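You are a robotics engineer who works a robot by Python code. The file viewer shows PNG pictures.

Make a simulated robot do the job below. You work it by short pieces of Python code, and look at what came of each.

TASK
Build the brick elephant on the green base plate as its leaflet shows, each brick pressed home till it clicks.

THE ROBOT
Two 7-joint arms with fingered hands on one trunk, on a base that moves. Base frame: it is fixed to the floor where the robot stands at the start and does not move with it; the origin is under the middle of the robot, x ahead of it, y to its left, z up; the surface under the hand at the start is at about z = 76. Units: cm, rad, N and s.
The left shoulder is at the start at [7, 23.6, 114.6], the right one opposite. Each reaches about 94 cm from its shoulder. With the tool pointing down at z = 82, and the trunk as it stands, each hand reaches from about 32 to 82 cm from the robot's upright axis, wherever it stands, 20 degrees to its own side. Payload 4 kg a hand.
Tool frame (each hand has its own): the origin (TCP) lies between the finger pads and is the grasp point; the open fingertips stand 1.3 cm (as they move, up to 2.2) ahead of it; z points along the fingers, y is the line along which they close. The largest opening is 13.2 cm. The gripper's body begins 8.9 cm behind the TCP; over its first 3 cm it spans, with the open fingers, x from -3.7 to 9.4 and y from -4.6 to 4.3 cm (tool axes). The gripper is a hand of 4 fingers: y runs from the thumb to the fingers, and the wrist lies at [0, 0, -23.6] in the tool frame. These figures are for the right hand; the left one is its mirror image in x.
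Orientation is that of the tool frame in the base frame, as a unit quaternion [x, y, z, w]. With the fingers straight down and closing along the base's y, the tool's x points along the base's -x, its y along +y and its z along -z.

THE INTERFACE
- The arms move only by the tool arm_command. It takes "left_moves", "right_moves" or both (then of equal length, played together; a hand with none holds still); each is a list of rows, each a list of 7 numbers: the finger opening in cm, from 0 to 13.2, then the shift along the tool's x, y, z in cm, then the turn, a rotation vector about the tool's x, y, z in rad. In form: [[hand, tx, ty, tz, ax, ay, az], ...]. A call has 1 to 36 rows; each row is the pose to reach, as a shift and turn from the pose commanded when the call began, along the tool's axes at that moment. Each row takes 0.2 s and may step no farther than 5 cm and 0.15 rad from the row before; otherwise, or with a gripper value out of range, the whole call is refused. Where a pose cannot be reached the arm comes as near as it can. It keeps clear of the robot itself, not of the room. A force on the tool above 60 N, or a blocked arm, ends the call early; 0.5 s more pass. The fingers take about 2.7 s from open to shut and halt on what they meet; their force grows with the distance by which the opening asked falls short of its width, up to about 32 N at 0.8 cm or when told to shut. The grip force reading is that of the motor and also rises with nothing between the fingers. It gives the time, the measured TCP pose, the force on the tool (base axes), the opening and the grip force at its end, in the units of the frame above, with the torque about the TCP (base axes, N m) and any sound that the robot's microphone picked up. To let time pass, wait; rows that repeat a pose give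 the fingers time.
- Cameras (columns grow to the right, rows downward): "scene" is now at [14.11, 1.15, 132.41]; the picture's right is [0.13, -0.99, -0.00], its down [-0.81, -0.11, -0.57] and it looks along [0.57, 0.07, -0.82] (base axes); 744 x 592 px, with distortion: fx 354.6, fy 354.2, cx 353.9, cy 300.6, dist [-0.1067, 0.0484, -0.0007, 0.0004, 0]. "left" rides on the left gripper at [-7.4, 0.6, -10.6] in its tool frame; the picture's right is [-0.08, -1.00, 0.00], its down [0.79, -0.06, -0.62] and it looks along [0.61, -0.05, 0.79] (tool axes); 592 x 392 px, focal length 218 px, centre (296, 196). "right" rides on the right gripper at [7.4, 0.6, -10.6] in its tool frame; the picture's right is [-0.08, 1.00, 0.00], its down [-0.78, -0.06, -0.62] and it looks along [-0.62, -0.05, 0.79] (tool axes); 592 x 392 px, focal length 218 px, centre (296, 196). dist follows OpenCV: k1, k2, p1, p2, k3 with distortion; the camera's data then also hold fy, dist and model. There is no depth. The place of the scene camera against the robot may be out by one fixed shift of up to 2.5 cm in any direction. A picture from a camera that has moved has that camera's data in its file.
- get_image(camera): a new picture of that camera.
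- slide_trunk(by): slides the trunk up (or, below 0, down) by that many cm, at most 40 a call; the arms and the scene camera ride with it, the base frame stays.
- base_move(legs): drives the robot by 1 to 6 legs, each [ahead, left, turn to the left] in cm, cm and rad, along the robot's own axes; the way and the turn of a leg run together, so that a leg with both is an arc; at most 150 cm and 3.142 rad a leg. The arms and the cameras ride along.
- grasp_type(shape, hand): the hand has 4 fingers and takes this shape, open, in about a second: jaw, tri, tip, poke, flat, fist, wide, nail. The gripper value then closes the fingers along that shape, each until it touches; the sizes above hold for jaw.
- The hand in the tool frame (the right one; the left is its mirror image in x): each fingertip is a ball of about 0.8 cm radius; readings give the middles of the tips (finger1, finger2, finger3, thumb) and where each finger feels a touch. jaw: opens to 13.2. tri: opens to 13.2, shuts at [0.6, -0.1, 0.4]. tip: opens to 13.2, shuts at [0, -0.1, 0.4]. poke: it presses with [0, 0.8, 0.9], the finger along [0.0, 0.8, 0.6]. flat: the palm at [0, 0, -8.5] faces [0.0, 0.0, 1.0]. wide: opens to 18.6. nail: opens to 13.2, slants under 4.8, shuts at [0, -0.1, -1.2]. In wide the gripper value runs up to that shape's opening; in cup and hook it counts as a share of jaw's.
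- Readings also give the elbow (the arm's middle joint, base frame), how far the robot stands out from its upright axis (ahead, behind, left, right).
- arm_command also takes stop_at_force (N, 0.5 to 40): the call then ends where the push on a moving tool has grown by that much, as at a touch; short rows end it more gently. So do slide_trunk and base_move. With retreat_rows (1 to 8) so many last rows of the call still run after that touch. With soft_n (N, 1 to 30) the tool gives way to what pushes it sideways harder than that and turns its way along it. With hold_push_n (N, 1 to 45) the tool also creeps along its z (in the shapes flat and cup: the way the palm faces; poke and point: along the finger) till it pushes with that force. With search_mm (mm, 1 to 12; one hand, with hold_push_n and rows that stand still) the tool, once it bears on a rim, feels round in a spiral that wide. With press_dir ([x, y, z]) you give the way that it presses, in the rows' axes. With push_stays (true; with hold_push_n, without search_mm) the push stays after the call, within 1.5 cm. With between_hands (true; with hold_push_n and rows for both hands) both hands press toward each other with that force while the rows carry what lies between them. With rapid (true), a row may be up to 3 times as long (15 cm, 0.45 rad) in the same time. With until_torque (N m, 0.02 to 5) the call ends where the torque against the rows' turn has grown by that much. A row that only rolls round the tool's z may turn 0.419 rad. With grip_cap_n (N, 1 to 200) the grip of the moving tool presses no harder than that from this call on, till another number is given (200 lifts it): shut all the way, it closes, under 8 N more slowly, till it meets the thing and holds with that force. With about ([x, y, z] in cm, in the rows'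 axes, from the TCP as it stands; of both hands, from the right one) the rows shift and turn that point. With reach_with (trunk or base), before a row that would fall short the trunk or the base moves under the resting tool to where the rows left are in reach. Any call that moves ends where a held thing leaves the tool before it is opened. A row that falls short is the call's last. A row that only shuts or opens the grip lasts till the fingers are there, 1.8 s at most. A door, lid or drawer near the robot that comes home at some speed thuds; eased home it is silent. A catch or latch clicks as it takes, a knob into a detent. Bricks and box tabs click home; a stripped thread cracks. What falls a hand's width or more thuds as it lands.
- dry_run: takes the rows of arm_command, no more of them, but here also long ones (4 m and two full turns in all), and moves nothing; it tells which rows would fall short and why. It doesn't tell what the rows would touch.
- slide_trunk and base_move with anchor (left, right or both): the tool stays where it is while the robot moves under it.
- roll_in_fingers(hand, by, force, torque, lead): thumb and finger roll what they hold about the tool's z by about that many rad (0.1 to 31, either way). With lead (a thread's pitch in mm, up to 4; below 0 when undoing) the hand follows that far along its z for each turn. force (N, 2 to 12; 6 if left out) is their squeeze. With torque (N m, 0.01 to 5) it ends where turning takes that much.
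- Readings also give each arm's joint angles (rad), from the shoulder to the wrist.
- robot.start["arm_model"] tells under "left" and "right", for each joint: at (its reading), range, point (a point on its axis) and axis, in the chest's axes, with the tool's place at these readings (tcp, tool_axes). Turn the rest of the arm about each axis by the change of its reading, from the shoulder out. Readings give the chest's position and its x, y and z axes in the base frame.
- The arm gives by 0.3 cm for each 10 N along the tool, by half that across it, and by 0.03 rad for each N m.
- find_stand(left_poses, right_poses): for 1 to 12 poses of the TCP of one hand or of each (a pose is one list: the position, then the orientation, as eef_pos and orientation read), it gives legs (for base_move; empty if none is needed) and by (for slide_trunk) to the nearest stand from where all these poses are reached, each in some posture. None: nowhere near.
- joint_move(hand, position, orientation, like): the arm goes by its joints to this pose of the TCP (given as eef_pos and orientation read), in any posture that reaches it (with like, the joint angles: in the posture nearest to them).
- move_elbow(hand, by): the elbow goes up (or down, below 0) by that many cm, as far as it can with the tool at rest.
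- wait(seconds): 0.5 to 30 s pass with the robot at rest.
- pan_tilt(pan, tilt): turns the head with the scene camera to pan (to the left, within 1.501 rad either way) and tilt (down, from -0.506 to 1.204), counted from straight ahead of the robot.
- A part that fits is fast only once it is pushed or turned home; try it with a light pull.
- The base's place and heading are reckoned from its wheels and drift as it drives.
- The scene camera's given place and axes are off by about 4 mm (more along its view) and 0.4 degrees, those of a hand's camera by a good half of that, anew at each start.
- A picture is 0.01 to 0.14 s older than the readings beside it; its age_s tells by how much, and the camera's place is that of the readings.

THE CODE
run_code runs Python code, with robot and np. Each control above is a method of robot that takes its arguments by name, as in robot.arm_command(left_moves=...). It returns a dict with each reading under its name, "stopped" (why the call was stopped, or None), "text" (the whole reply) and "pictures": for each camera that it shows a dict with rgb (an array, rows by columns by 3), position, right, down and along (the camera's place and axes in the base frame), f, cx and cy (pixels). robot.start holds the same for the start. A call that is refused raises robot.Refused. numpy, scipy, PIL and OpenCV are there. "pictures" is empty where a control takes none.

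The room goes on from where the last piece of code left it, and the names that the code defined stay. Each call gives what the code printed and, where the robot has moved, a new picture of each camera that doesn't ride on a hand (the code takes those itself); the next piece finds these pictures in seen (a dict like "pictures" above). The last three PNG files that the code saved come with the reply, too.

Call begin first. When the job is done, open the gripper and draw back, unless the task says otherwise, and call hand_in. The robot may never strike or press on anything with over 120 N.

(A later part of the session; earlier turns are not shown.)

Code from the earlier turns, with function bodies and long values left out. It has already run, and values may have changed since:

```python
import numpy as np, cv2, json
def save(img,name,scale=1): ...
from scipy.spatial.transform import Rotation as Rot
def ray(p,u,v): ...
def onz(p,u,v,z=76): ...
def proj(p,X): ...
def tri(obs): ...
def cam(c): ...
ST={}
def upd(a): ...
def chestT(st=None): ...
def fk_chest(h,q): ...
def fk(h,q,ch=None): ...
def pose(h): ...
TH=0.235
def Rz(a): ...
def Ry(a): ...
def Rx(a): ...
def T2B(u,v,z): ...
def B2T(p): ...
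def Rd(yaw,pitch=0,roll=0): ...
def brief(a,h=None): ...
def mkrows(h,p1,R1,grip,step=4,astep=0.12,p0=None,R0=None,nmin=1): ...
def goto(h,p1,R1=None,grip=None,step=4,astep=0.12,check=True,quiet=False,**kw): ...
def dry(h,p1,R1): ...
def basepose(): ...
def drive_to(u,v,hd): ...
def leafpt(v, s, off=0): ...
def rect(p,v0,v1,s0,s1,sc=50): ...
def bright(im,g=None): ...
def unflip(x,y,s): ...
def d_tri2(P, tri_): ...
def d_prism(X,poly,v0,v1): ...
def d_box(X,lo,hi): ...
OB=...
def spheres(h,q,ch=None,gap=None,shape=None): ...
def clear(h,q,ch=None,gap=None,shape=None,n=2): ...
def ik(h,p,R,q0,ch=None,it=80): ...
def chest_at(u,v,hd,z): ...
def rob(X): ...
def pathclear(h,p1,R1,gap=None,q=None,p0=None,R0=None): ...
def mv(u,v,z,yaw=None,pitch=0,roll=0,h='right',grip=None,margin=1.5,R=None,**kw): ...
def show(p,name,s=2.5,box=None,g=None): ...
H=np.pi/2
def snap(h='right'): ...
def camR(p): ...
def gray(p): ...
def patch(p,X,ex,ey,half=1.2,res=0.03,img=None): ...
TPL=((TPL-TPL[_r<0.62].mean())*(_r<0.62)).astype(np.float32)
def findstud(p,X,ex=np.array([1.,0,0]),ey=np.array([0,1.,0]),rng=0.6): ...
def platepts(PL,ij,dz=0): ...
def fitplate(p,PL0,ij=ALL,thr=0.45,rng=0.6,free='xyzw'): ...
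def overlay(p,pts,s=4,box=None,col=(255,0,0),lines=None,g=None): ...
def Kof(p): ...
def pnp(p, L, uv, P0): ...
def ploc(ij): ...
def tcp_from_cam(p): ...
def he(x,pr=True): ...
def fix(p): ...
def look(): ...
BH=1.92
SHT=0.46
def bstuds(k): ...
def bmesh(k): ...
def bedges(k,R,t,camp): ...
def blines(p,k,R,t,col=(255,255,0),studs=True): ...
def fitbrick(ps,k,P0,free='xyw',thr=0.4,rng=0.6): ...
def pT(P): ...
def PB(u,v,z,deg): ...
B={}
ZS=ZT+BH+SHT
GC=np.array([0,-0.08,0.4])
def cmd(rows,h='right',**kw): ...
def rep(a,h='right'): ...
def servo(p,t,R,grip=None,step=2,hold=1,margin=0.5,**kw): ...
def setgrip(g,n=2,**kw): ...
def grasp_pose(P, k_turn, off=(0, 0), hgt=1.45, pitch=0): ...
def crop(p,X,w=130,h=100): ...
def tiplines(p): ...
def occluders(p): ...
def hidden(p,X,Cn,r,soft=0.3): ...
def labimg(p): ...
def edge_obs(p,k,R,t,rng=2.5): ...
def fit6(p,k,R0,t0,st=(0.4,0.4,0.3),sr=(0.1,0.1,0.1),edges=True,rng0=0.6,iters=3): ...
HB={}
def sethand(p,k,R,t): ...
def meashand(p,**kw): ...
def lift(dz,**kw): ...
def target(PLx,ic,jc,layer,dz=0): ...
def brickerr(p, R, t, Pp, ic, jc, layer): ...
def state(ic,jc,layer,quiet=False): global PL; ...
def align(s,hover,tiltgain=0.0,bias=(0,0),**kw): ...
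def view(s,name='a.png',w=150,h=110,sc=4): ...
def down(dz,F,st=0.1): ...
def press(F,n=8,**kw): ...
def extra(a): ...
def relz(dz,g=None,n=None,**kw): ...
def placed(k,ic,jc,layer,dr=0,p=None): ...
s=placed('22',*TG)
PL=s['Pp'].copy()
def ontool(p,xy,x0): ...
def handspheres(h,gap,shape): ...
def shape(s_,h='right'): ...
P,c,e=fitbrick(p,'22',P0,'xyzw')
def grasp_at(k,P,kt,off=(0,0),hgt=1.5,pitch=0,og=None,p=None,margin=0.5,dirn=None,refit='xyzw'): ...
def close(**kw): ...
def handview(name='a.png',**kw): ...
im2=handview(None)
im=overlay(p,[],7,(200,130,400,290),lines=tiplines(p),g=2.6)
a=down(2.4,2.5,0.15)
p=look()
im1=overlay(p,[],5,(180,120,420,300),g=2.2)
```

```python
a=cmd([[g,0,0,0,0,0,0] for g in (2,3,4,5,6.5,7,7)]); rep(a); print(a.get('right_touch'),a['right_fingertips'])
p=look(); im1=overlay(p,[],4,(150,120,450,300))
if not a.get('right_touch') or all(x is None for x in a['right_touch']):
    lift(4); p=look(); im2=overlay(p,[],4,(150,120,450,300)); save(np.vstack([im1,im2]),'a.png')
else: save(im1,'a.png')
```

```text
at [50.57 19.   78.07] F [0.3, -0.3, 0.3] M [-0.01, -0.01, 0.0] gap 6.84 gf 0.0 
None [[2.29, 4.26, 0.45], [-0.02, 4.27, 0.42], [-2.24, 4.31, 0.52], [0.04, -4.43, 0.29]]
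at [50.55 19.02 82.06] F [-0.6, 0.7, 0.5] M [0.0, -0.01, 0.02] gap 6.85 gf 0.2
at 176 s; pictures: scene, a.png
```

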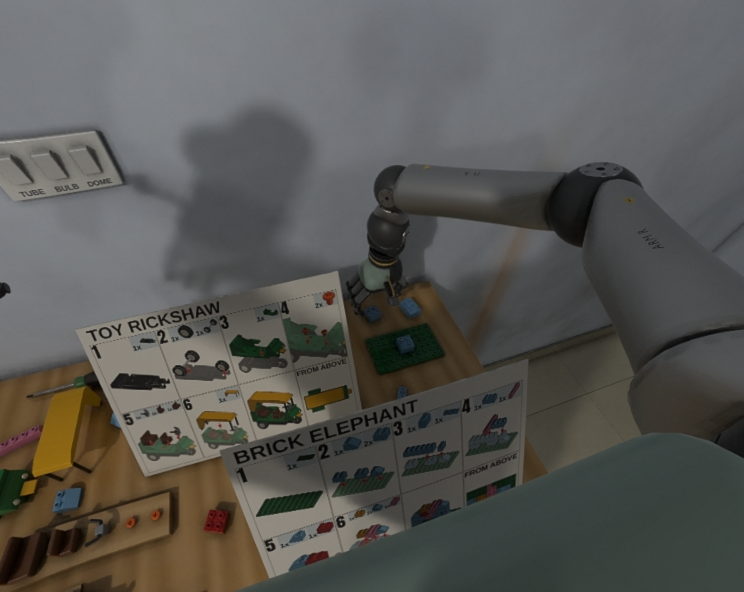

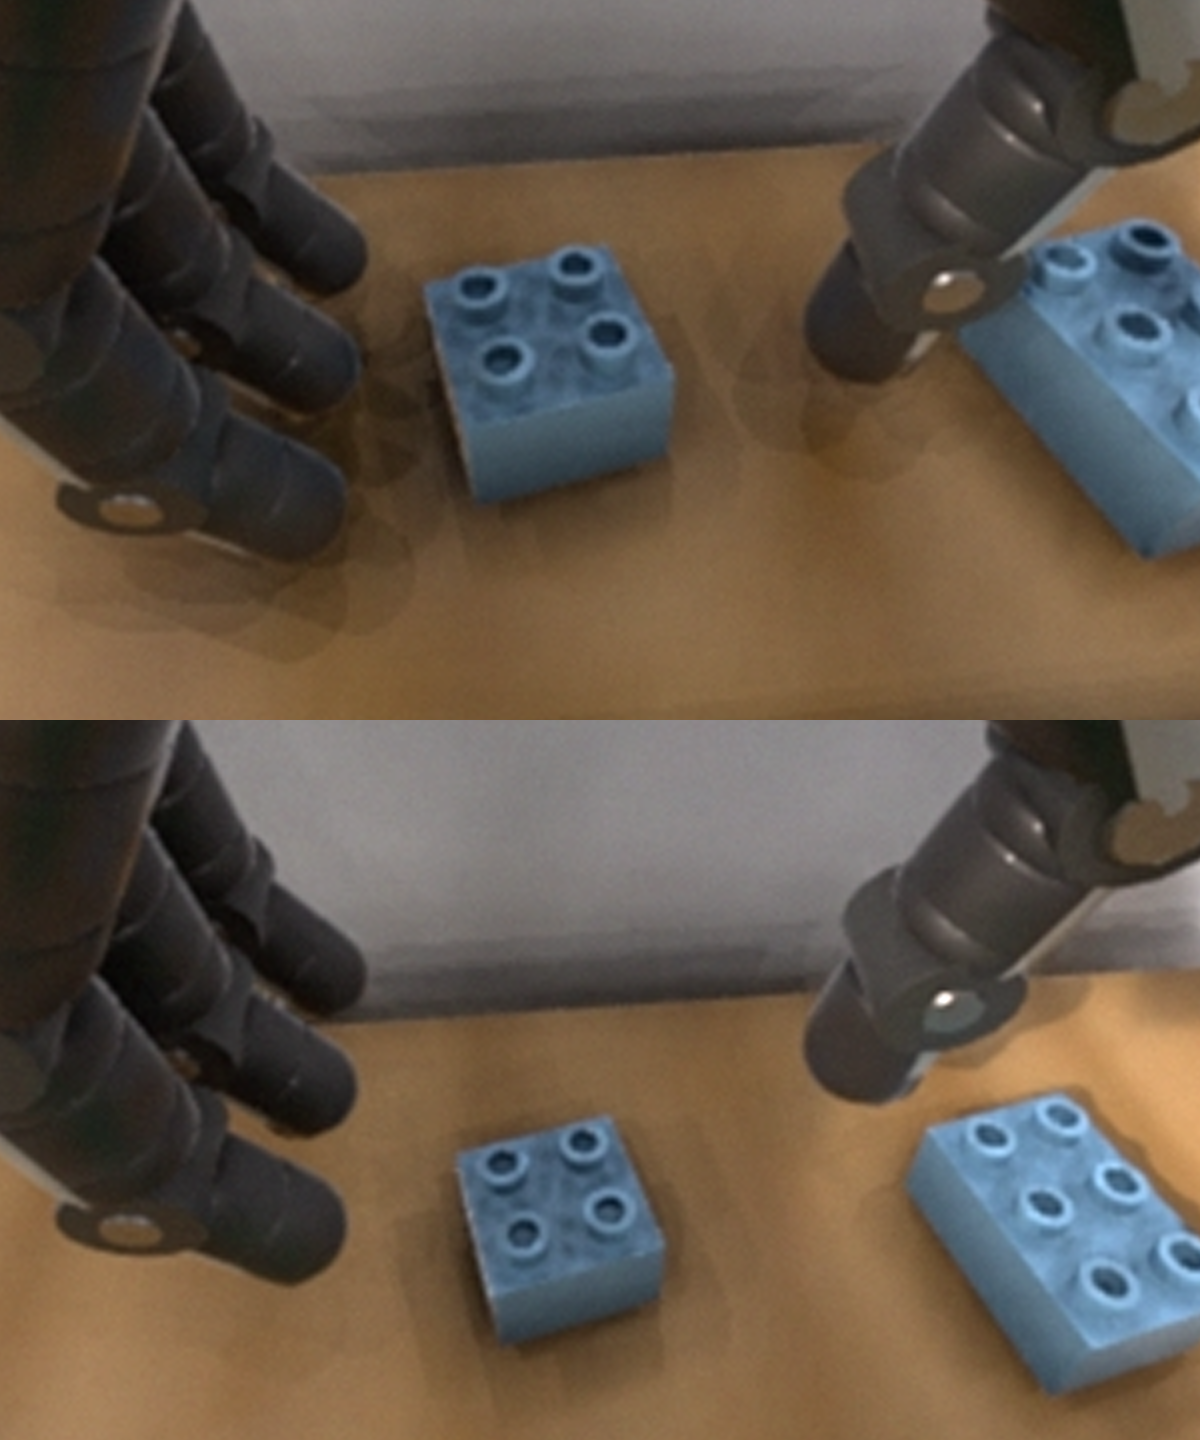

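```python
def locate(p,k,u,v,z=None,rng=2.0,yaws=None):
    z=ZS if z is None else z; X=T2B(u,v,z); S=bstuds(k); ext=np.abs(S).max()*1.42+0.1; half=round((rng+ext+0.6)/0.03)*0.03
    Pm=patch(p,X,np.array([1.,0,0]),np.array([0,1.,0]),half); M=cv2.matchTemplate(Pm,TPL,cv2.TM_CCOEFF_NORMED); c=(M.shape[0]-1)//2; n=int(rng/0.03); best=(-9,)
    if yaws is None: yaws=np.arange(0,{'22':90,'sl':360}.get(k,180),3)
    for dg in yaws:
        w=TH+np.radians(dg); A=0
        for s_ in S:
            o=np.round((Rz(w)@s_)[:2]/0.03).astype(int); A=A+np.maximum(M[c+o[1]-n:c+o[1]+n+1,c+o[0]-n:c+o[0]+n+1],0)
        i,j=np.unravel_index(np.argmax(A),A.shape)
        if A[i,j]>best[0]: best=(A[i,j],np.r_[X+[(j-n)*0.03,(i-n)*0.03,0],w])
    P=best[1]; Rb,tb,info=fit6(p,k,Rz(P[3]),P[:3],st=(.4,.4,.1),sr=(.005,.005,.1),rng0=0.3)
    P=np.r_[tb,P[3]+Rot.from_matrix(Rb@Rz(P[3]).T).as_rotvec()[2]]; print('located',k,pT(P),'score %.2f'%(best[0]/len(S)),info); return P
def close(**kw):
    for i in range(4):
        a=setgrip(0,2,**kw)
        if a['right_gripper_force']>0.8*kw.get('grip_cap_n',30): break
    print('  touch',a.get('right_touch'),'tips',a['right_fingertips']); return a
P=locate(p,'22',50.3,19.7)
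shape('tip'); setgrip(4.6)
t,R=grasp_pose(P,0); u,v,z=B2T(t); mv(u,v,82,R=R)
p=look(); P=locate(p,'22',*pT(P)[:2],rng=0.6)
p,Rb,tb=grasp_at('22',P,0,hgt=1.62,og=4.4,p=p)
close(); im1=handview(None)
lift(2.0)
im2=handview(None); save(np.vstack([im1,im2]),'a.png')
```

```text
located 22 [50.61 19.56 78.56 12.45] score 0.72 studs 4 rms 0.17, edge pts 104 med 0.18
at [50.54 19.   82.06] F [-0.9, -0.2, -0.3] M [-0.02, 0.0, 0.01] gap 4.47 gf 0.0 
at [50.77 19.62 82.04] err 0.19 0.007 F [-1.4, 1.4, -0.3] gap 4.42 gf 0.1 clr (2.5, 'wall', 'hand') q [ 1.49  0.44 -1.83  1.09 -1.27  0.07  0.44]
located 22 [50.82 19.5  78.34 13.08] score 0.70 studs 4 rms 0.10, edge pts 77 med 0.16
at [50.76 19.64 79.66] F [-0.4, 0.7, 1.0] M [-0.03, -0.01, 0.04] gap 4.29 gf 0.2 
brick [50.78 19.58 78.45 12.74] studs 4 rms 0.12, edge pts 73 med 0.19
at [50.8  19.6  78.18] F [-0.5, -0.1, -0.4] M [-0.01, -0.01, 0.04] gap 4.29 gf 0.1 
pinch point in brick frame [-0.04 -0.    1.71] studs 4 rms 0.11, edge pts 76 med 0.20
at [50.8  19.61 78.19] F [0.7, -0.5, -0.5] M [0.01, -0.02, 0.0] gap 2.73 gf 32.5 
  touch [None, [0.03, 1.51, 0.45], None, [0.08, -1.65, 0.34]] tips [[2.3, 8.82, -0.12], [0.04, 2.05, 0.53], [-2.31, 8.73, -0.2], [0.0, -2.27, 0.16]]
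in hand [-0.06 -0.02 -0.36] moved [-0.02  0.06 -0.09] turned deg [ 0.47 -0.23 -0.66] studs 4 rms 0.16, edge pts 69 med 0.24
  tilt of brick deg 0.8
at [50.82 19.56 80.12] F [0.9, 0.3, 0.1] M [-0.04, 0.0, 0.03] gap 2.73 gf 31.7 
in hand [-0.07 -0.02 -0.35] moved [-0.01 -0.    0.01] turned deg [0.09 0.29 0.03] studs 4 rms 0.19, edge pts 71 med 0.23
  tilt of brick deg 0.7
at 185 s; pictures: scene, a.png
```

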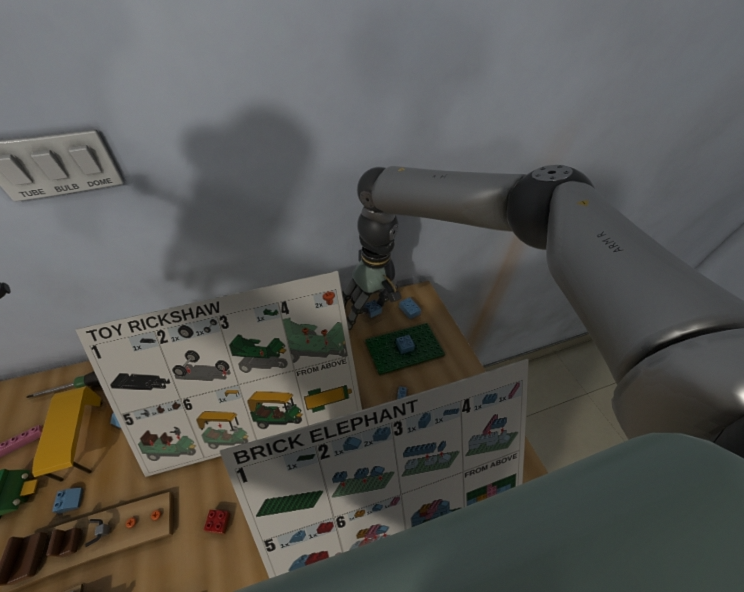

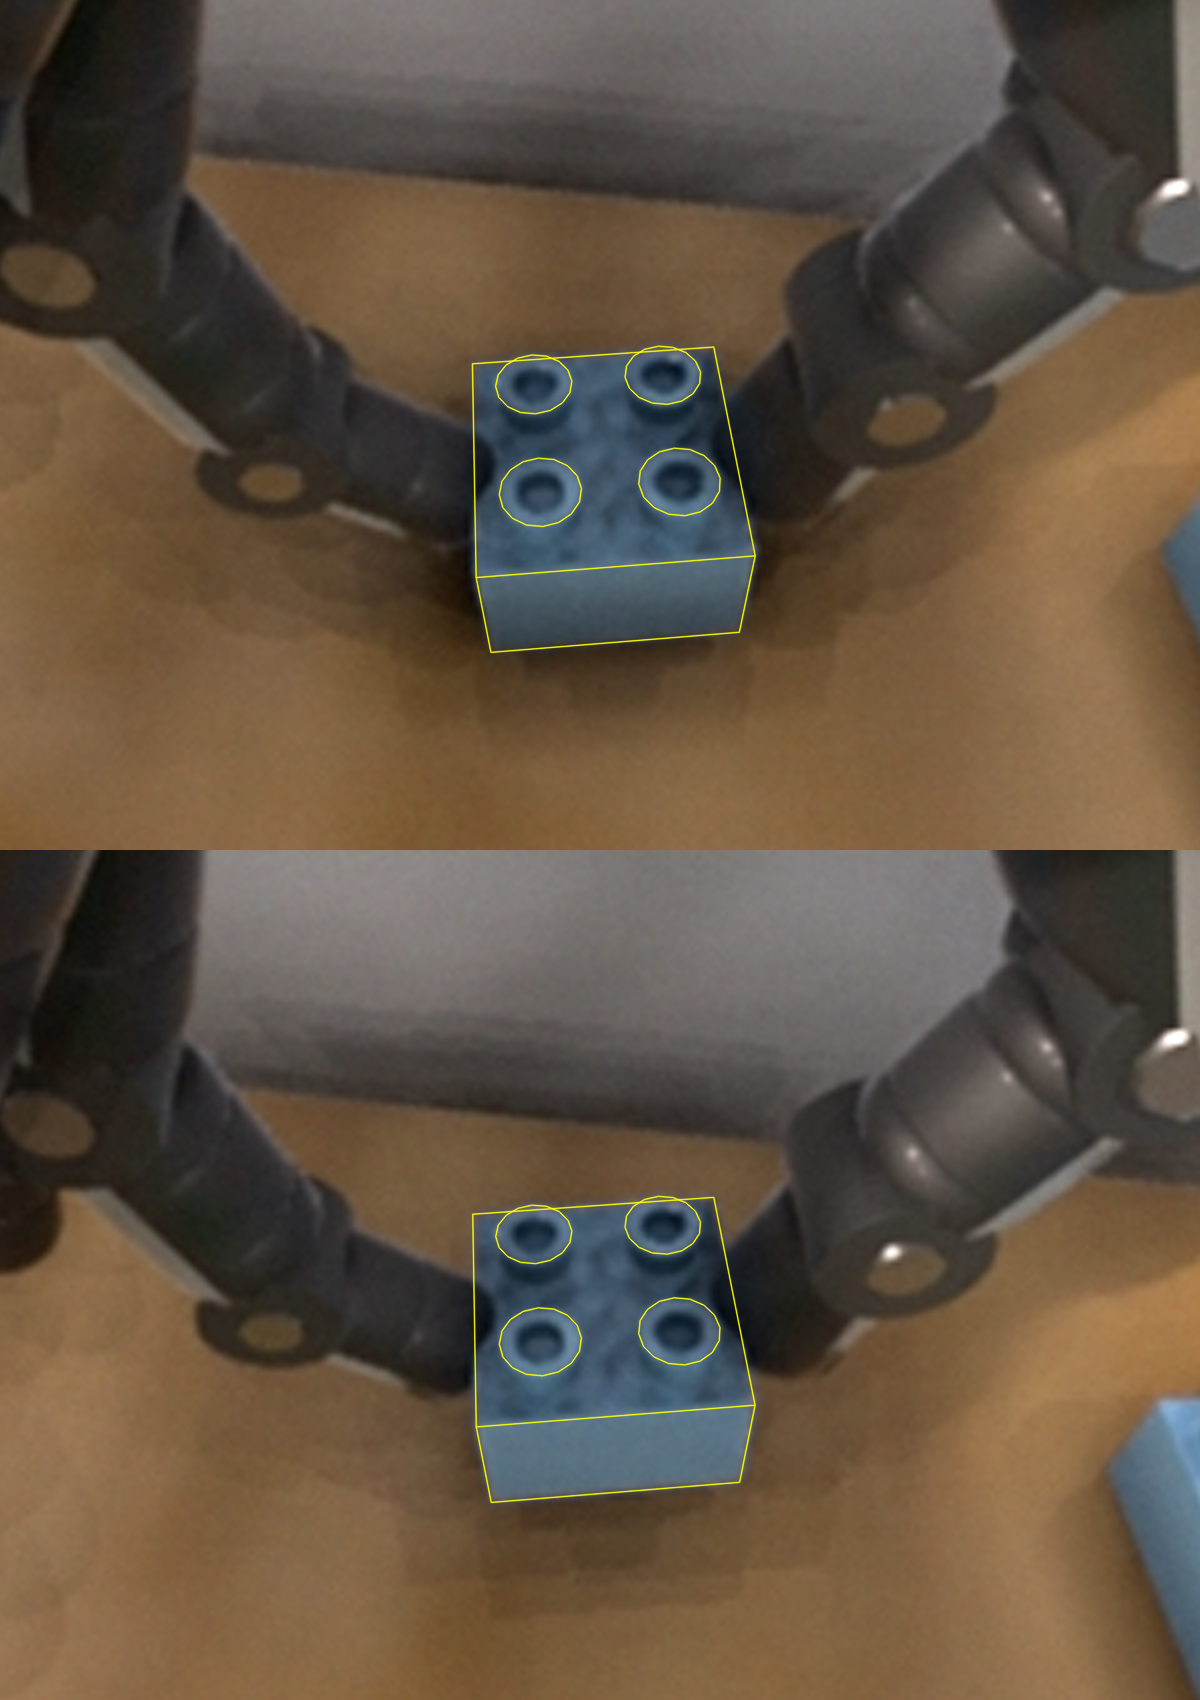

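```python
TG=(0.5,2.5,0)
lift(2.8)
mv(42,17,83,H)
tt=B2T(target(PL,*TG)); mv(tt[0],tt[1],81.3,H)
def approach(TG,hov=0.8,tiltgain=0.0,n=3):
    s=state(*TG)
    for i in range(n):
        if s['n']<10: raise RuntimeError('plate not seen well')
        align(s,hov,tiltgain if i==0 else 0,stop_at_force=3); s=state(*TG)
        if np.abs(s['d'][:2]).max()<0.05 and abs(s['ang'][2])<0.6 and s['d'][2]<hov+0.25: break
    return s
s=approach(TG); view(s)
```

```text
at [50.72 19.89 82.92] F [-0.3, -0.3, -0.8] M [-0.01, 0.01, 0.01] gap 2.73 gf 32.0 
at [41.99 16.78 82.87] err 0.25 0.006 F [-0.6, 0.0, -0.7] gap 2.73 gf 31.7 clr (3.1, 'wall', 'hand') q [ 1.69  0.67 -2.11  1.61 -1.1   0.07 -0.64]
Traceback (most recent call last):
  File "code41", line 5, in <module>
    tt=B2T(target(PL,*TG)); mv(tt[0],tt[1],81.3,H)
                            ~~^^^^^^^^^^^^^^^^^^^^
  File "code18", line 19, in mv
    if w[0]<margin: raise RuntimeError(f'clearance {w} ik {we}')
                    ^^^^^^^^^^^^^^^^^^^^^^^^^^^^^^^^^^^^^^^^^^^^
RuntimeError: clearance (1.2, 'rickcard', 'hand', 1.0) ik 0.0
at 189 s; pictures: scene
```

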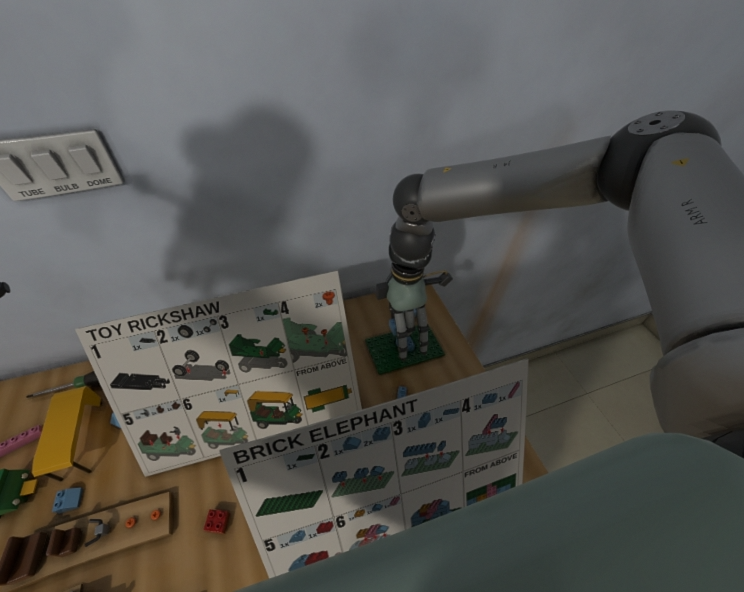

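```python
OB['rickcard']=lambda X:d_prism(X,[(26.9,76),(27.8,76),(42.5,103.1),(41.7,103.4)],29.5,71.2)
mv(tt[0],tt[1]-3,81.6,H)
mv(tt[0],tt[1],81.0,H,margin=1,step=1,stop_at_force=3)
def approach(TG,hov=0.8,tiltgain=0.0,n=3):
    s=state(*TG)
    for i in range(n):
        if s['n']<10: raise RuntimeError('plate not seen well')
        a=align(s,hov,tiltgain if i==0 else 0,stop_at_force=3); s=state(*TG)
        if a['stopped']: break
        if np.abs(s['d'][:2]).max()<0.06 and abs(s['ang'][2])<0.6 and s['d'][2]<hov+0.25: break
    return s
s=approach(TG); view(s)
```

```text
at [39.66 18.89 81.66] err 0.14 0.011 F [0.0, -0.1, -0.6] gap 2.73 gf 31.7 clr (4.4, 'rickcard', 'hand') q [ 1.66  0.66 -2.1   1.7  -1.09  0.   -0.55]
at [39.8  22.09 81.16] err 0.24 0.008 F [0.7, -0.2, -0.3] gap 2.73 gf 32.4 clr (1.7, 'rickcard', 'hand') q [ 1.63  0.6  -2.07  1.67 -1.09  0.   -0.51]
in hand [-0.06 -0.02 -0.36] moved [ 0.01  0.   -0.01] turned deg [0.17 0.12 0.14] studs 4 rms 0.17, edge pts 65 med 0.20
plate [ 39.71  15.56  77.15 -89.32] 23 0.19 | ERR [-0.16  0.09  2.38] deg [ 0.3   0.41 -0.52]
at [39.64 22.02 79.41] F [0.1, -1.3, 0.3] M [0.02, 0.04, 0.0] gap 2.77 gf 32.3 
in hand [-0.03 -0.01 -0.41] moved [ 0.04  0.   -0.05] turned deg [ 0.03 -0.17  0.07] studs 4 rms 0.19, edge pts 60 med 0.25
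plate [ 39.69  15.71  77.14 -89.31] 19 0.25 | ERR [-0.02 -0.02  0.84] deg [ 0.24  0.53 -0.08]
at 193 s; pictures: scene, a.png
```

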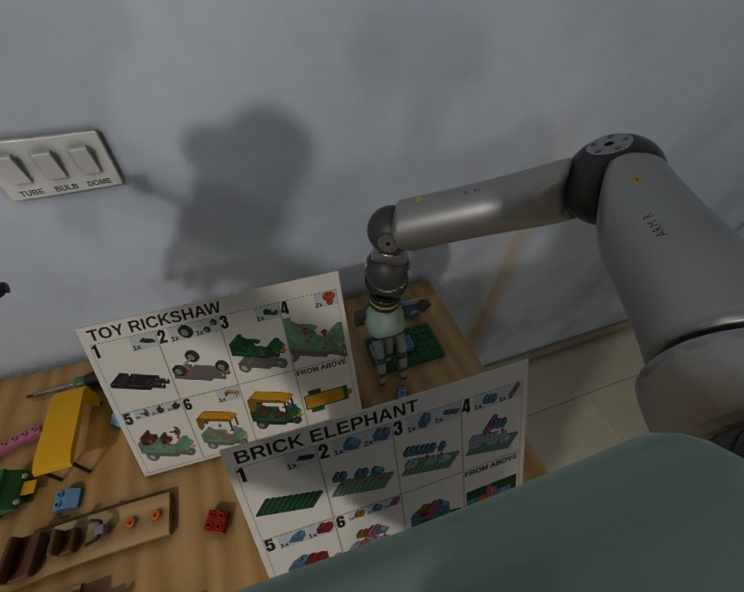

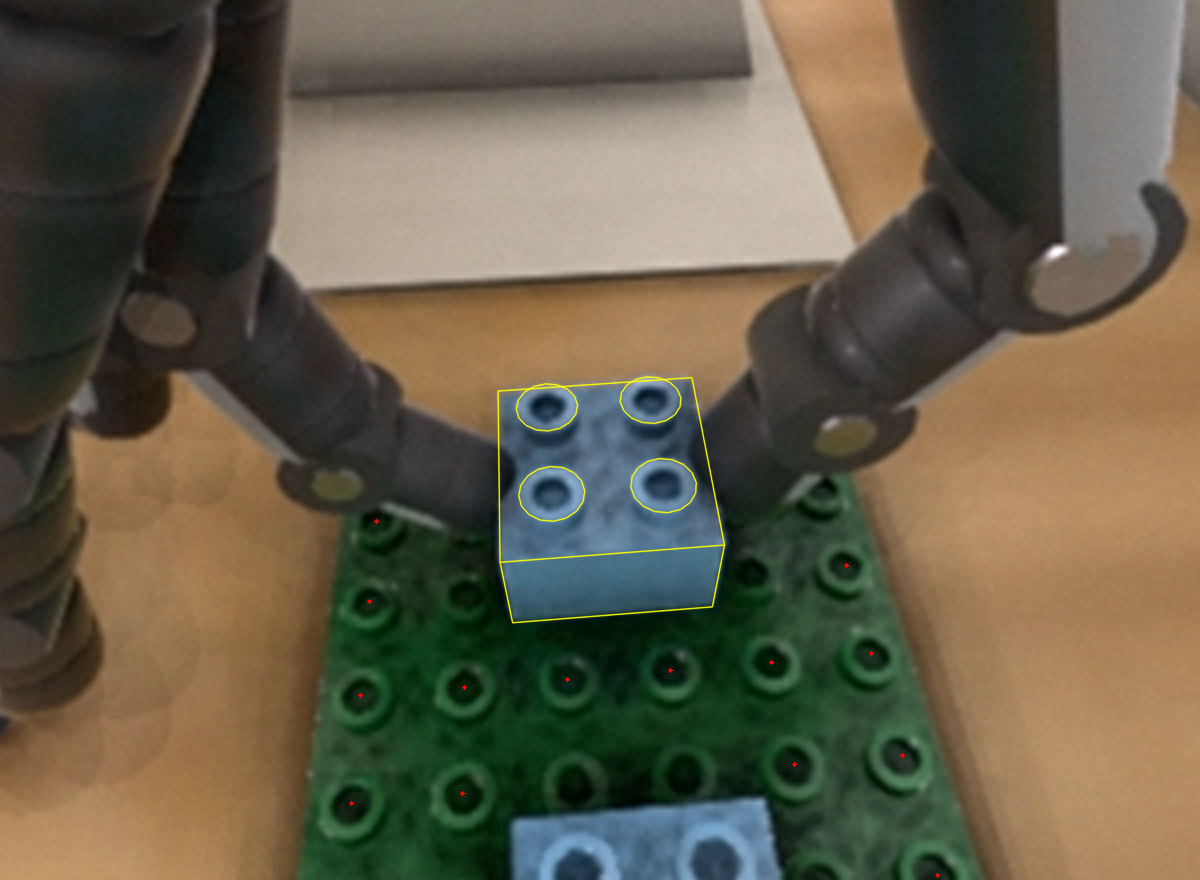

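```python
def clicked(a): return 'click' in a['text']
def seat(TG,F=18,F2=None):
    a=down(1.2,4); c=clicked(a)
    s=state(*TG)
    if not c:
        if np.abs(s['d'][:2]).max()>0.18 or s['d'][2]>0.6: print('NOT ON STUDS?'); return s,False
        a=press(F); c=clicked(a)
        if not c and F2: a=press(F2); c=clicked(a)
        s=state(*TG)
    return s,c
s,c=seat(TG,18); print('click',c); view(s)
```

```text
at [39.51 21.99 78.89] F [-0.7, 0.4, -0.9] M [-0.01, 0.01, 0.03] gap 2.77 gf 32.2 STOP: stopped in row 9 (right hand): the force on the tool changed by as much as was asked; the commanded pose now lies on the row's line, as far along as the tool got
in hand [-0.04 -0.01 -0.4 ] moved [-0.01  0.    0.01] turned deg [ 0.04  0.01 -0.09] studs 4 rms 0.18, edge pts 65 med 0.25
plate [ 39.67  15.64  77.08 -89.46] 19 0.39 | ERR [-0.01 -0.02  0.32] deg [0.26 0.51 0.16]
at [39.61 21.94 78.56] F [-1.5, -3.2, 17.2] M [-0.04, 0.13, 0.0] gap 2.84 gf 31.9 
  > heard: click
  meanF [-1.15, -2.34, 13.73] touch [None, [0.01, 1.57, 0.44], None, [0.0, -1.6, 0.18]] tips [0.0, 2.04, 0.35] [-0.04, -2.23, 0.22]
in hand [-0.03  0.02 -0.54] moved [ 0.01  0.03 -0.14] turned deg [-0.37 -0.33  0.23] studs 4 rms 0.15, edge pts 72 med 0.21
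plate [ 39.6   15.58  77.13 -89.45] 18 0.26 | ERR [-0.03  0.   -0.02] deg [-0.05  0.8  -0.04]
click True
at 197 s; pictures: scene, a.png
```

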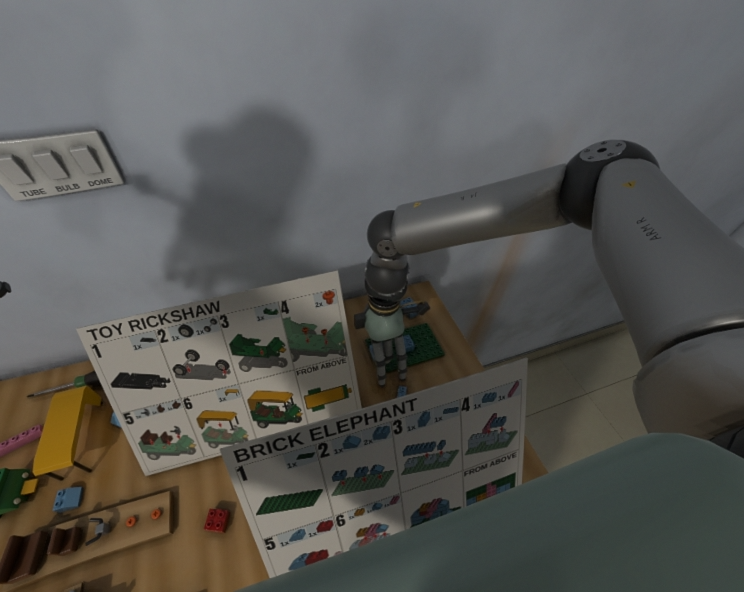

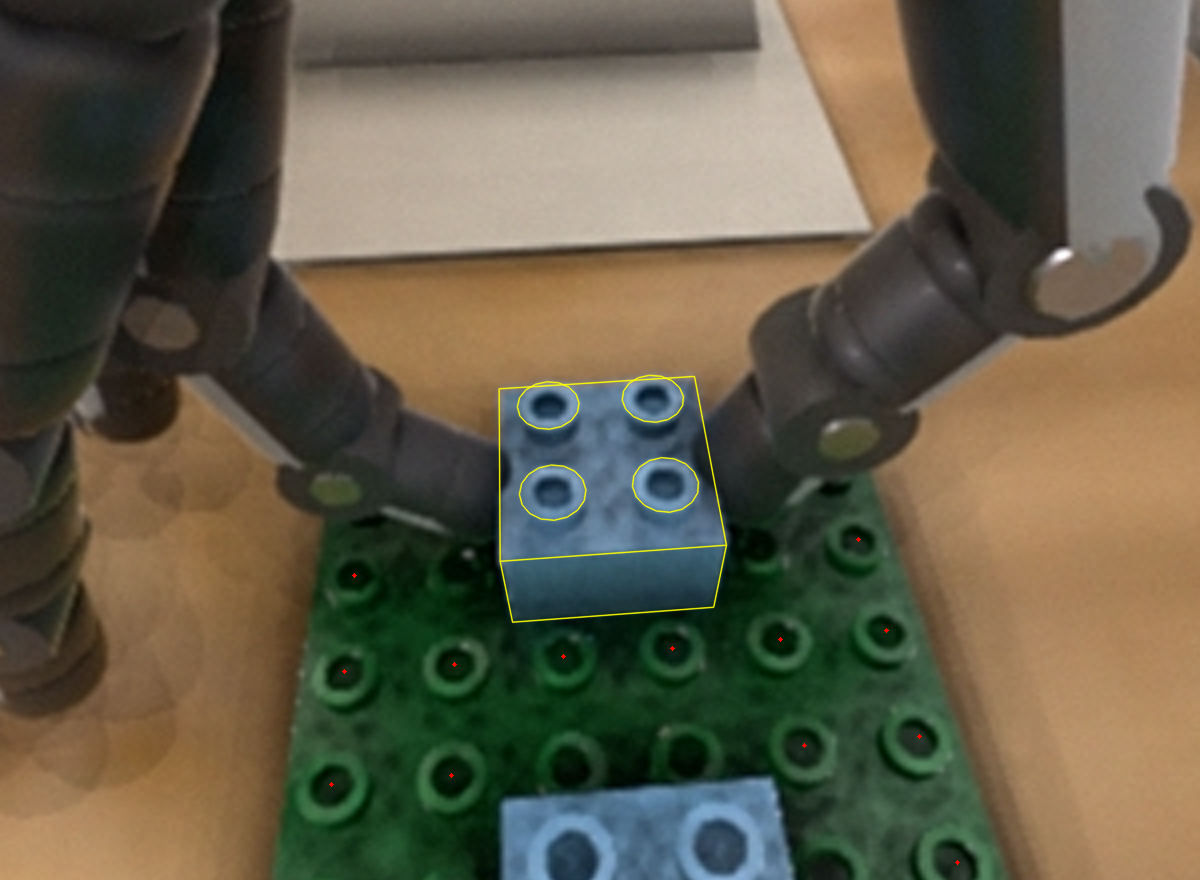

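```python
def release(og=4.6,up=2.6):
    Fz=ST['right_contact_force'][2]
    if Fz>4: relz(min(1.2,Fz*0.042),n=3)
    a=cmd([[og,0,0,0,0,0,0]]*2); rep(a)
    if a.get('right_touch') and any(x is not None for x in a['right_touch']): print('still touching',a['right_touch'])
    relz(up,n=int(up/0.7)+1)
release()
mv(39.7,16,84,H,margin=1)
s=placed('22',*TG); PL=s['Pp'].copy(); view(s)
mv(38,14,114,H)
mv(30,22,117,H*0.5)
a=drive_to(-15,88,0); brief(a)
a=upd(robot.pan_tilt(pan=0.0,tilt=0.9))
```

```text
at [39.58 21.94 78.57] F [-0.6, -1.3, 4.2] M [-0.01, 0.07, 0.01] gap 2.79 gf 31.9 
at [39.52 21.88 78.46] F [-0.7, 1.3, 0.2] M [-0.01, -0.01, 0.01] gap 4.56 gf 0.0 
at [39.55 22.   81.2 ] F [0.3, -0.4, 0.7] M [0.0, -0.01, 0.0] gap 4.56 gf 0.0 
at [39.79 15.91 83.85] err 0.19 0.003 F [0.5, -0.6, 0.2] gap 4.56 gf 0.0 clr (3.0, 'rickcard', 'hand') q [ 1.69  0.75 -2.07  1.71 -1.14  0.03 -0.62]
plate [ 39.68  15.69  77.08 -89.46] 44 | placed 22 off [0.12 0.01 0.15] deg [-0.11  0.76 -0.03] studs 4 rms 0.10, edge pts 81 med 0.19
at [ 38.    14.31 114.04] err 0.31 0.009 F [0.0, -0.2, -0.4] gap 4.56 gf 0.1 clr (7.4, 'rickcard', 'hand') q [ 2.53  0.67 -2.33  1.82 -1.34  0.65 -0.63]
at [ 30.01  21.8  116.94] err 0.21 0.008 F [0.1, -0.3, 0.0] gap 4.56 gf 0.1 clr (13.9, 'elcard', 'hand') q [ 2.61  0.68 -2.13  2.1  -1.33  0.74  0.49]
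base T [-15.39  88.73   0.  ] -0.004999999999999977 None
left T [ 26.61 119.95 121.01] F [-0.4, -0.9, 0.2] gap 13.19 gf 0.1 elb [ -2. 138. 148.] q [ 2.96  0.91 -2.34  2.22 -1.46  0.59 -1.79]
right T [ 27.25  67.66 117.04] F [0.1, -0.4, -0.2] gap 4.56 gf 0.0 elb [  7.  45. 149.] q [ 2.61  0.68 -2.13  2.09 -1.33  0.74  0.49]
at 210 s; pictures: scene, a.png
```

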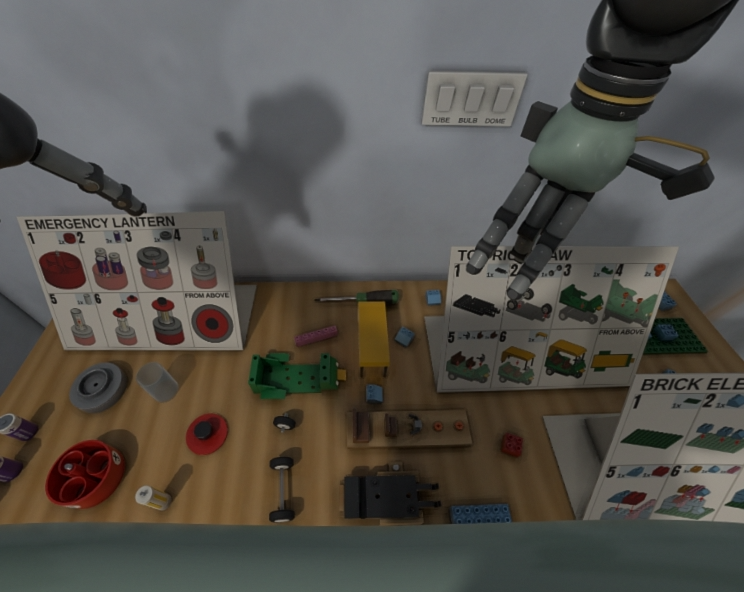

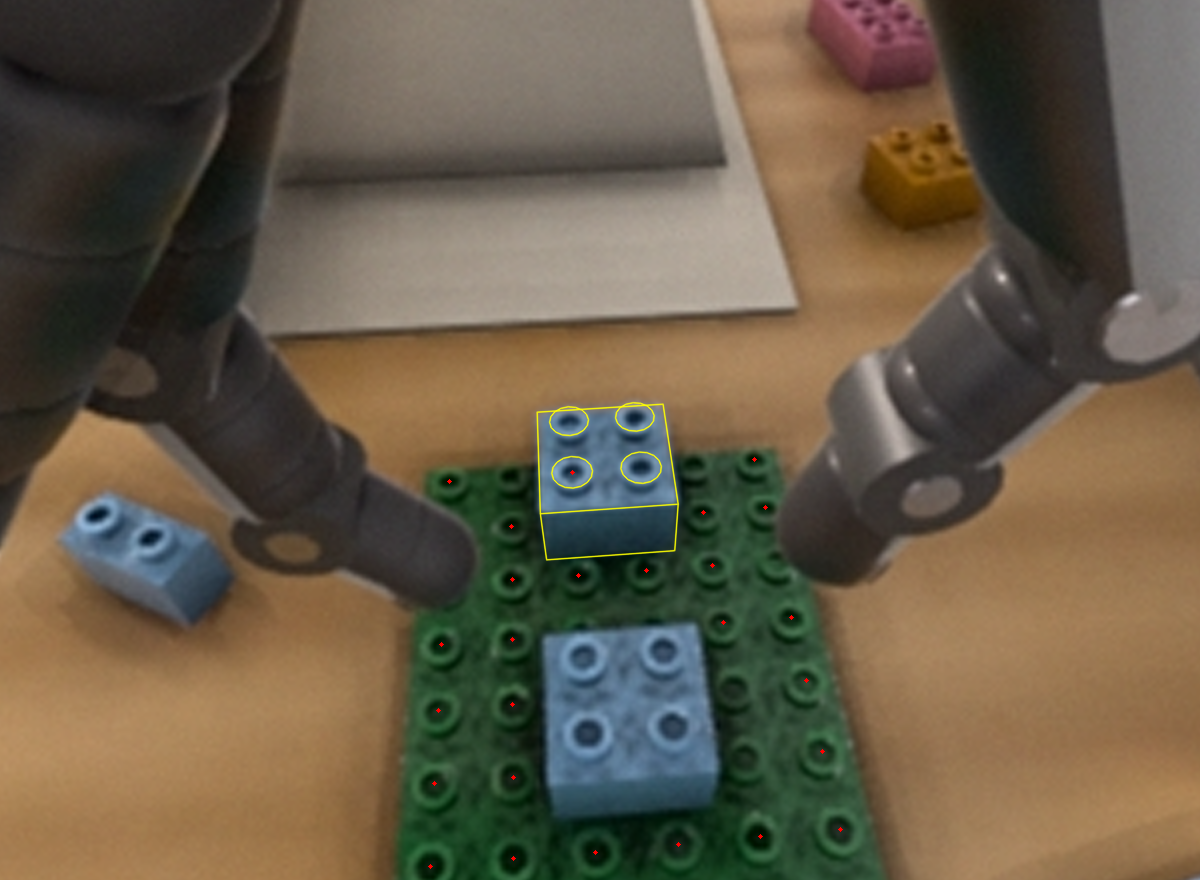

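```python
Sl=seen['scene']
print('lantern',B2T(onz(Sl,243,350)),B2T(onz(Sl,62,350)),B2T(onz(Sl,256,285)),'rick',B2T(onz(Sl,437,392)),B2T(onz(Sl,425,317)),'el',B2T(onz(Sl,544,416)))
OB['lantern']=lambda X:d_prism(X,[(36,76),(57,76),(52,104)],113,160)
mv(27,84,116,0)
mv(27,84,96,0,-0.2); V1=look(); show(V1,'a.png')
mv(40,88,96,H*0.5,-0.1); V2=look(); show(V2,'b.png')
```

```text
lantern [ 38.75 112.76  76.  ] [ 38.35 155.44  76.  ] [ 57.8  112.98  76.  ] rick [28.71 71.26 76.  ] [47.61 71.37 76.  ] el [23.07 50.39 76.  ]
at [ 27.    84.09 115.93] err 0.12 0.009 F [0.1, 0.0, -0.6] gap 4.56 gf 0.0 clr (17.0, 'rickcard', 'hand') q [ 2.45  0.31 -1.91  1.96 -1.2   0.75  1.64]
at [27.24 83.98 95.96] err 0.25 0.008 F [-0.6, 0.0, 0.0] gap 4.56 gf 0.1 clr (11.9, 'rickcard', 'hand') q [ 2.04  0.24 -2.1   1.9  -1.03  0.49  1.62]
at [39.89 88.08 95.97] err 0.14 0.003 F [-0.1, -0.4, 0.1] gap 4.56 gf 0.2 clr (9.3, 'rickcard', 'hand') q [ 2.04 -0.07 -2.28  1.4  -1.    0.64  0.65]
at 217 s; pictures: scene, a.png, b.png
```

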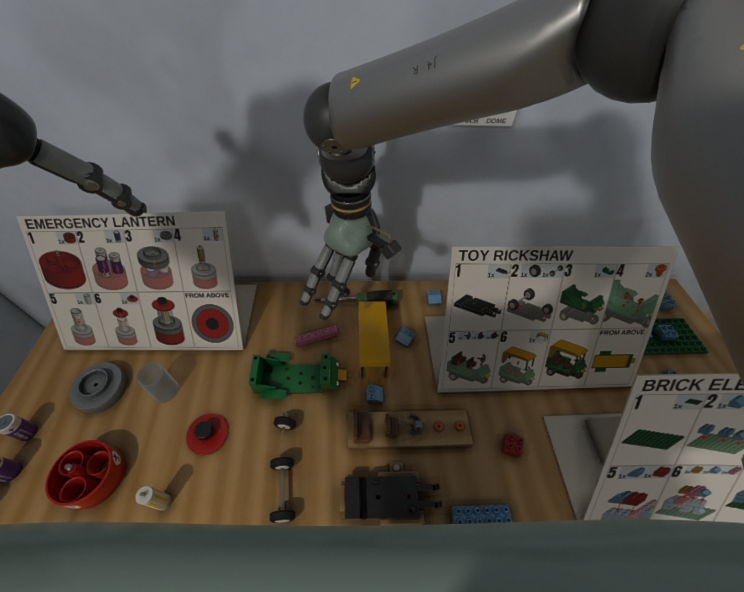

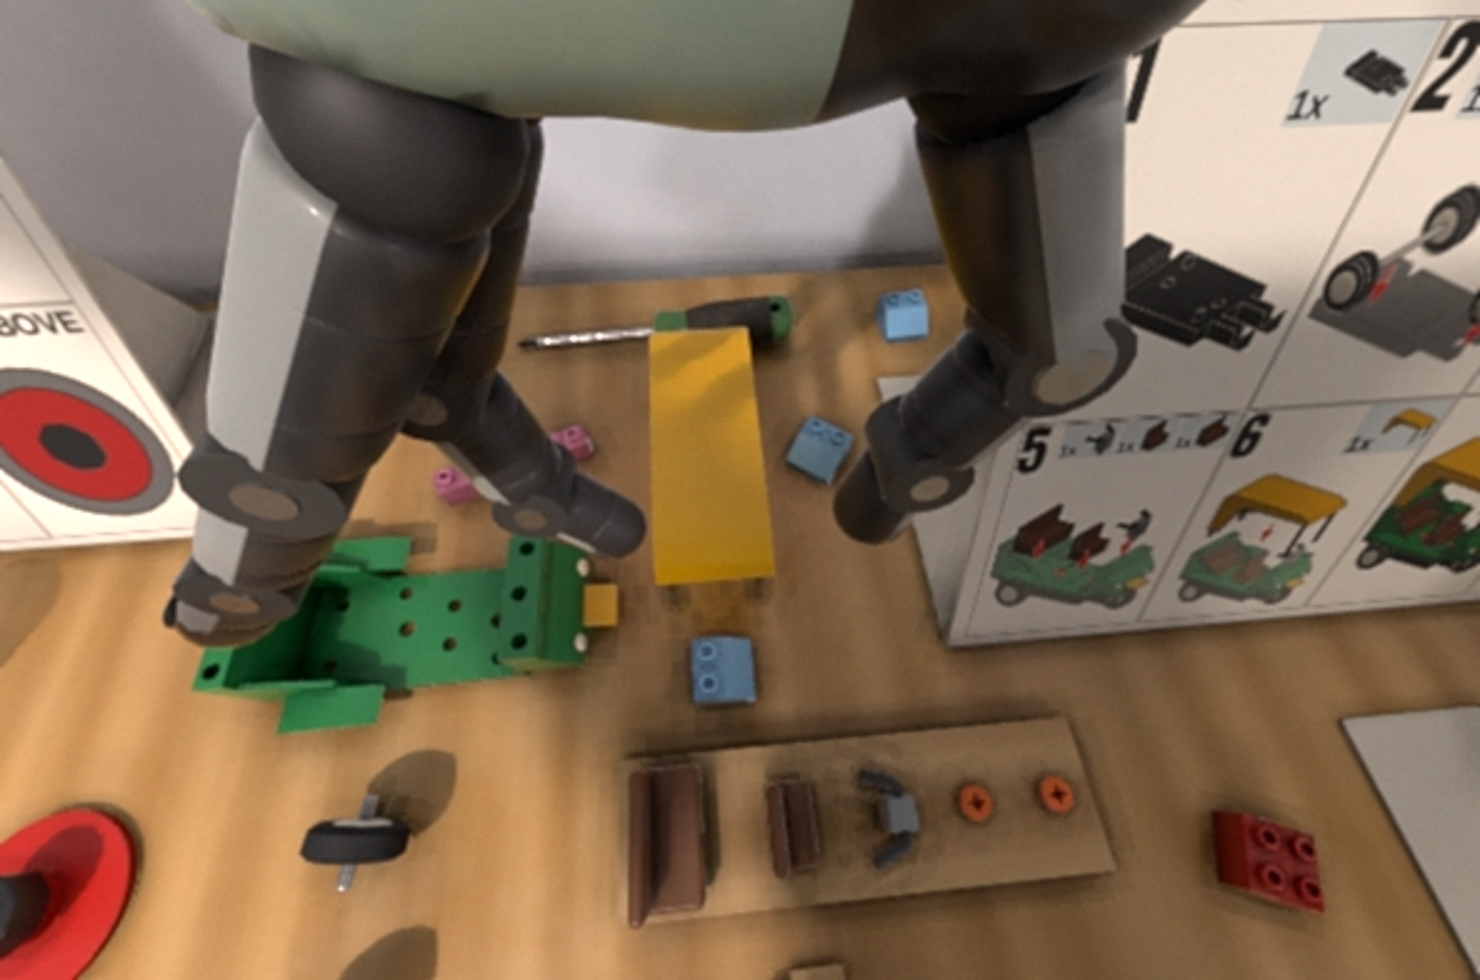

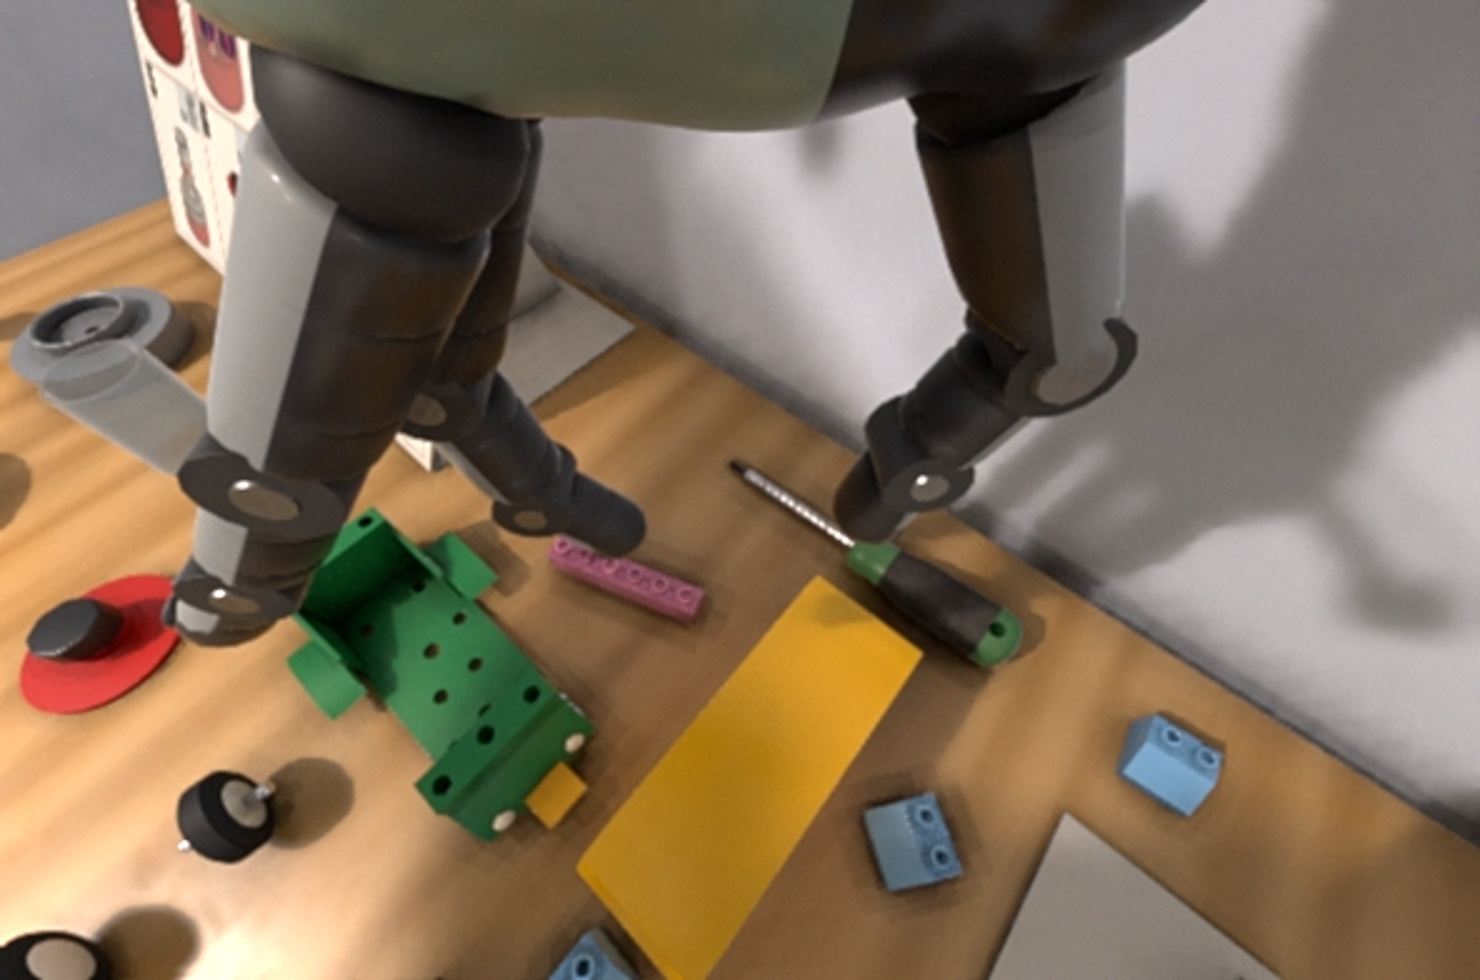

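```python
U=lambda xy:unflip(*xy,2.5)
for n,a_,b_ in [('can BL',(650,335),(819,574)),('can BR',(748,327),(922,653)),('can FL',(657,584),(578,866)),('body dash hole far',(527,548),(531,693)),('body dash hole near',(519,641),(441,784)),('body rear hole',(212,671),(300,606)),('nose',(616,586),(586,791)),('sd tip',(519,345),(730,462)),('sd hole',(779,305),(997,630)),('rick base',(878,378),(1067,813)),('fender',(411,538),(498,578))]:
    X,e=tri([(V1,*U(a_)),(V2,*U(b_))]); print(n,B2T(X),e)
for n,a_,b_ in [('seat top far',(641,772),(353,410)),('seat top near',(638,925),(352,440)),('tray BR',(1066,718),(466,409)),('tray FR',(1115,870),(472,444)),('tray BL',(625,760),(347,411)),('can FR',(773,574),(389,367))]:
    X,e=tri([(V1,*U(a_)),(Sl,*b_)]); print(n,B2T(X),e)
for n,xy,p in [('s1',(722,668),V1),('s2',(925,835),V2),('s3',(1185,748),V2),('pink',(625,570),V2),('red',(1287,862),V1)]: print(n,B2T(onz(p,*U(xy),ZS)))
print('rick front',B2T(onz(V1,*U((948,648)),76.2)),'edge',B2T(onz(V2,*U((1100,615)),76.1)),'el',B2T(onz(V1,*U((1340,718)),76.2)),'legs',B2T(onz(Sl,361,377)),B2T(onz(Sl,387,377)))
B['s1']=locate(V1,'sl',26.8,84.2,yaws=np.arange(-110,-70,3))
B['s2']=locate(V2,'sl',40.8,76.8,yaws=np.arange(130,180,3))
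B['s3']=locate(V2,'sl',51.4,69,yaws=np.arange(160,200,3))
B['pk16']=locate(V2,'16',41.3,96.5)
B['red']=locate(V1,'22',18,58.3)
L=[]
for n,k in [('s2','sl'),('s3','sl'),('pk16','16')]: L+=blines(V2,k,Rz(B[n][3]),B[n][:3])
save(overlay(V2,[],5,(200,190,510,392),lines=L),'a.png')
```

```text
can BL [45.41 87.72 82.7 ] [[0.0, 0.0], [-0.0, -0.0]]
can BR [45.11 81.87 83.24] [[0.7, -0.0], [-0.8, -0.7]]
can FL [29.91 87.62 82.09] [[0.5, 0.0], [-0.4, -0.5]]
body dash hole far [32.62 94.42 81.31] [[0.4, 0.0], [-0.3, -0.3]]
body dash hole near [27.84 94.34 81.31] [[0.3, 0.0], [-0.2, -0.3]]
body rear hole [ 27.51 107.54  81.26] [[-8.1, -0.0], [4.7, 3.7]]
nose [31.28 90.34 77.92] [[-0.3, -0.0], [0.3, 0.3]]
sd tip [50.62 98.16 76.88] [[0.2, 0.0], [-0.1, -0.1]]
sd hole [50.05 79.25 79.98] [[1.0, -0.1], [-1.3, -0.9]]
rick base [45.81 72.11 76.6 ] [[0.2, -0.0], [-0.3, -0.2]]
fender [ 35.08 102.39  78.09] [[-0.1, -0.0], [0.1, 0.1]]
seat top far [21.83 88.22 84.22] [[2.1, 0.7], [1.1, 0.5]]
seat top near [16.92 88.43 83.41] [[2.0, 0.5], [1.1, 0.3]]
tray BR [22.77 68.05 80.52] [[-4.6, 3.7], [-2.8, 2.4]]
tray FR [16.62 67.94 80.08] [[-4.5, 2.7], [-2.6, 1.8]]
tray BL [22.38 89.25 82.23] [[2.4, 0.9], [1.4, 0.7]]
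can FR [27.77 82.35 88.93] [[-1.8, 0.1], [-0.9, -0.0]]
s1 [26.26 84.68 78.46]
s2 [40.15 77.33 78.46]
s3 [51.48 69.63 78.46]
pink [40.15 97.01 78.46]
red [15.78 59.65 78.46]
rick front [26.69 71.73 76.2 ] edge [57.05 74.6  76.1 ] el [21.34 51.34 76.2 ] legs [32.25 86.73 76.  ] [32.21 81.29 76.  ]
located sl [ 26.36  84.63  78.64 -90.15] score 0.70 studs 2 rms 0.06, edge pts 81 med 0.25
located sl [ 39.73  77.49  78.54 143.94] score 0.62 studs 2 rms 0.15, edge pts 107 med 0.23
located sl [ 51.06  69.3   78.29 185.69] score 0.55 studs 2 rms 0.49, edge pts 105 med 0.16
located 16 [40.07 97.16 78.54 18.38] score 0.34 studs 4 rms 0.07, edge pts 135 med 0.12
located 22 [17.19 58.83 78.38 67.59] score 0.32 studs 2 rms 0.11, edge pts 43 med 0.33
at 217 s; pictures: a.png
```

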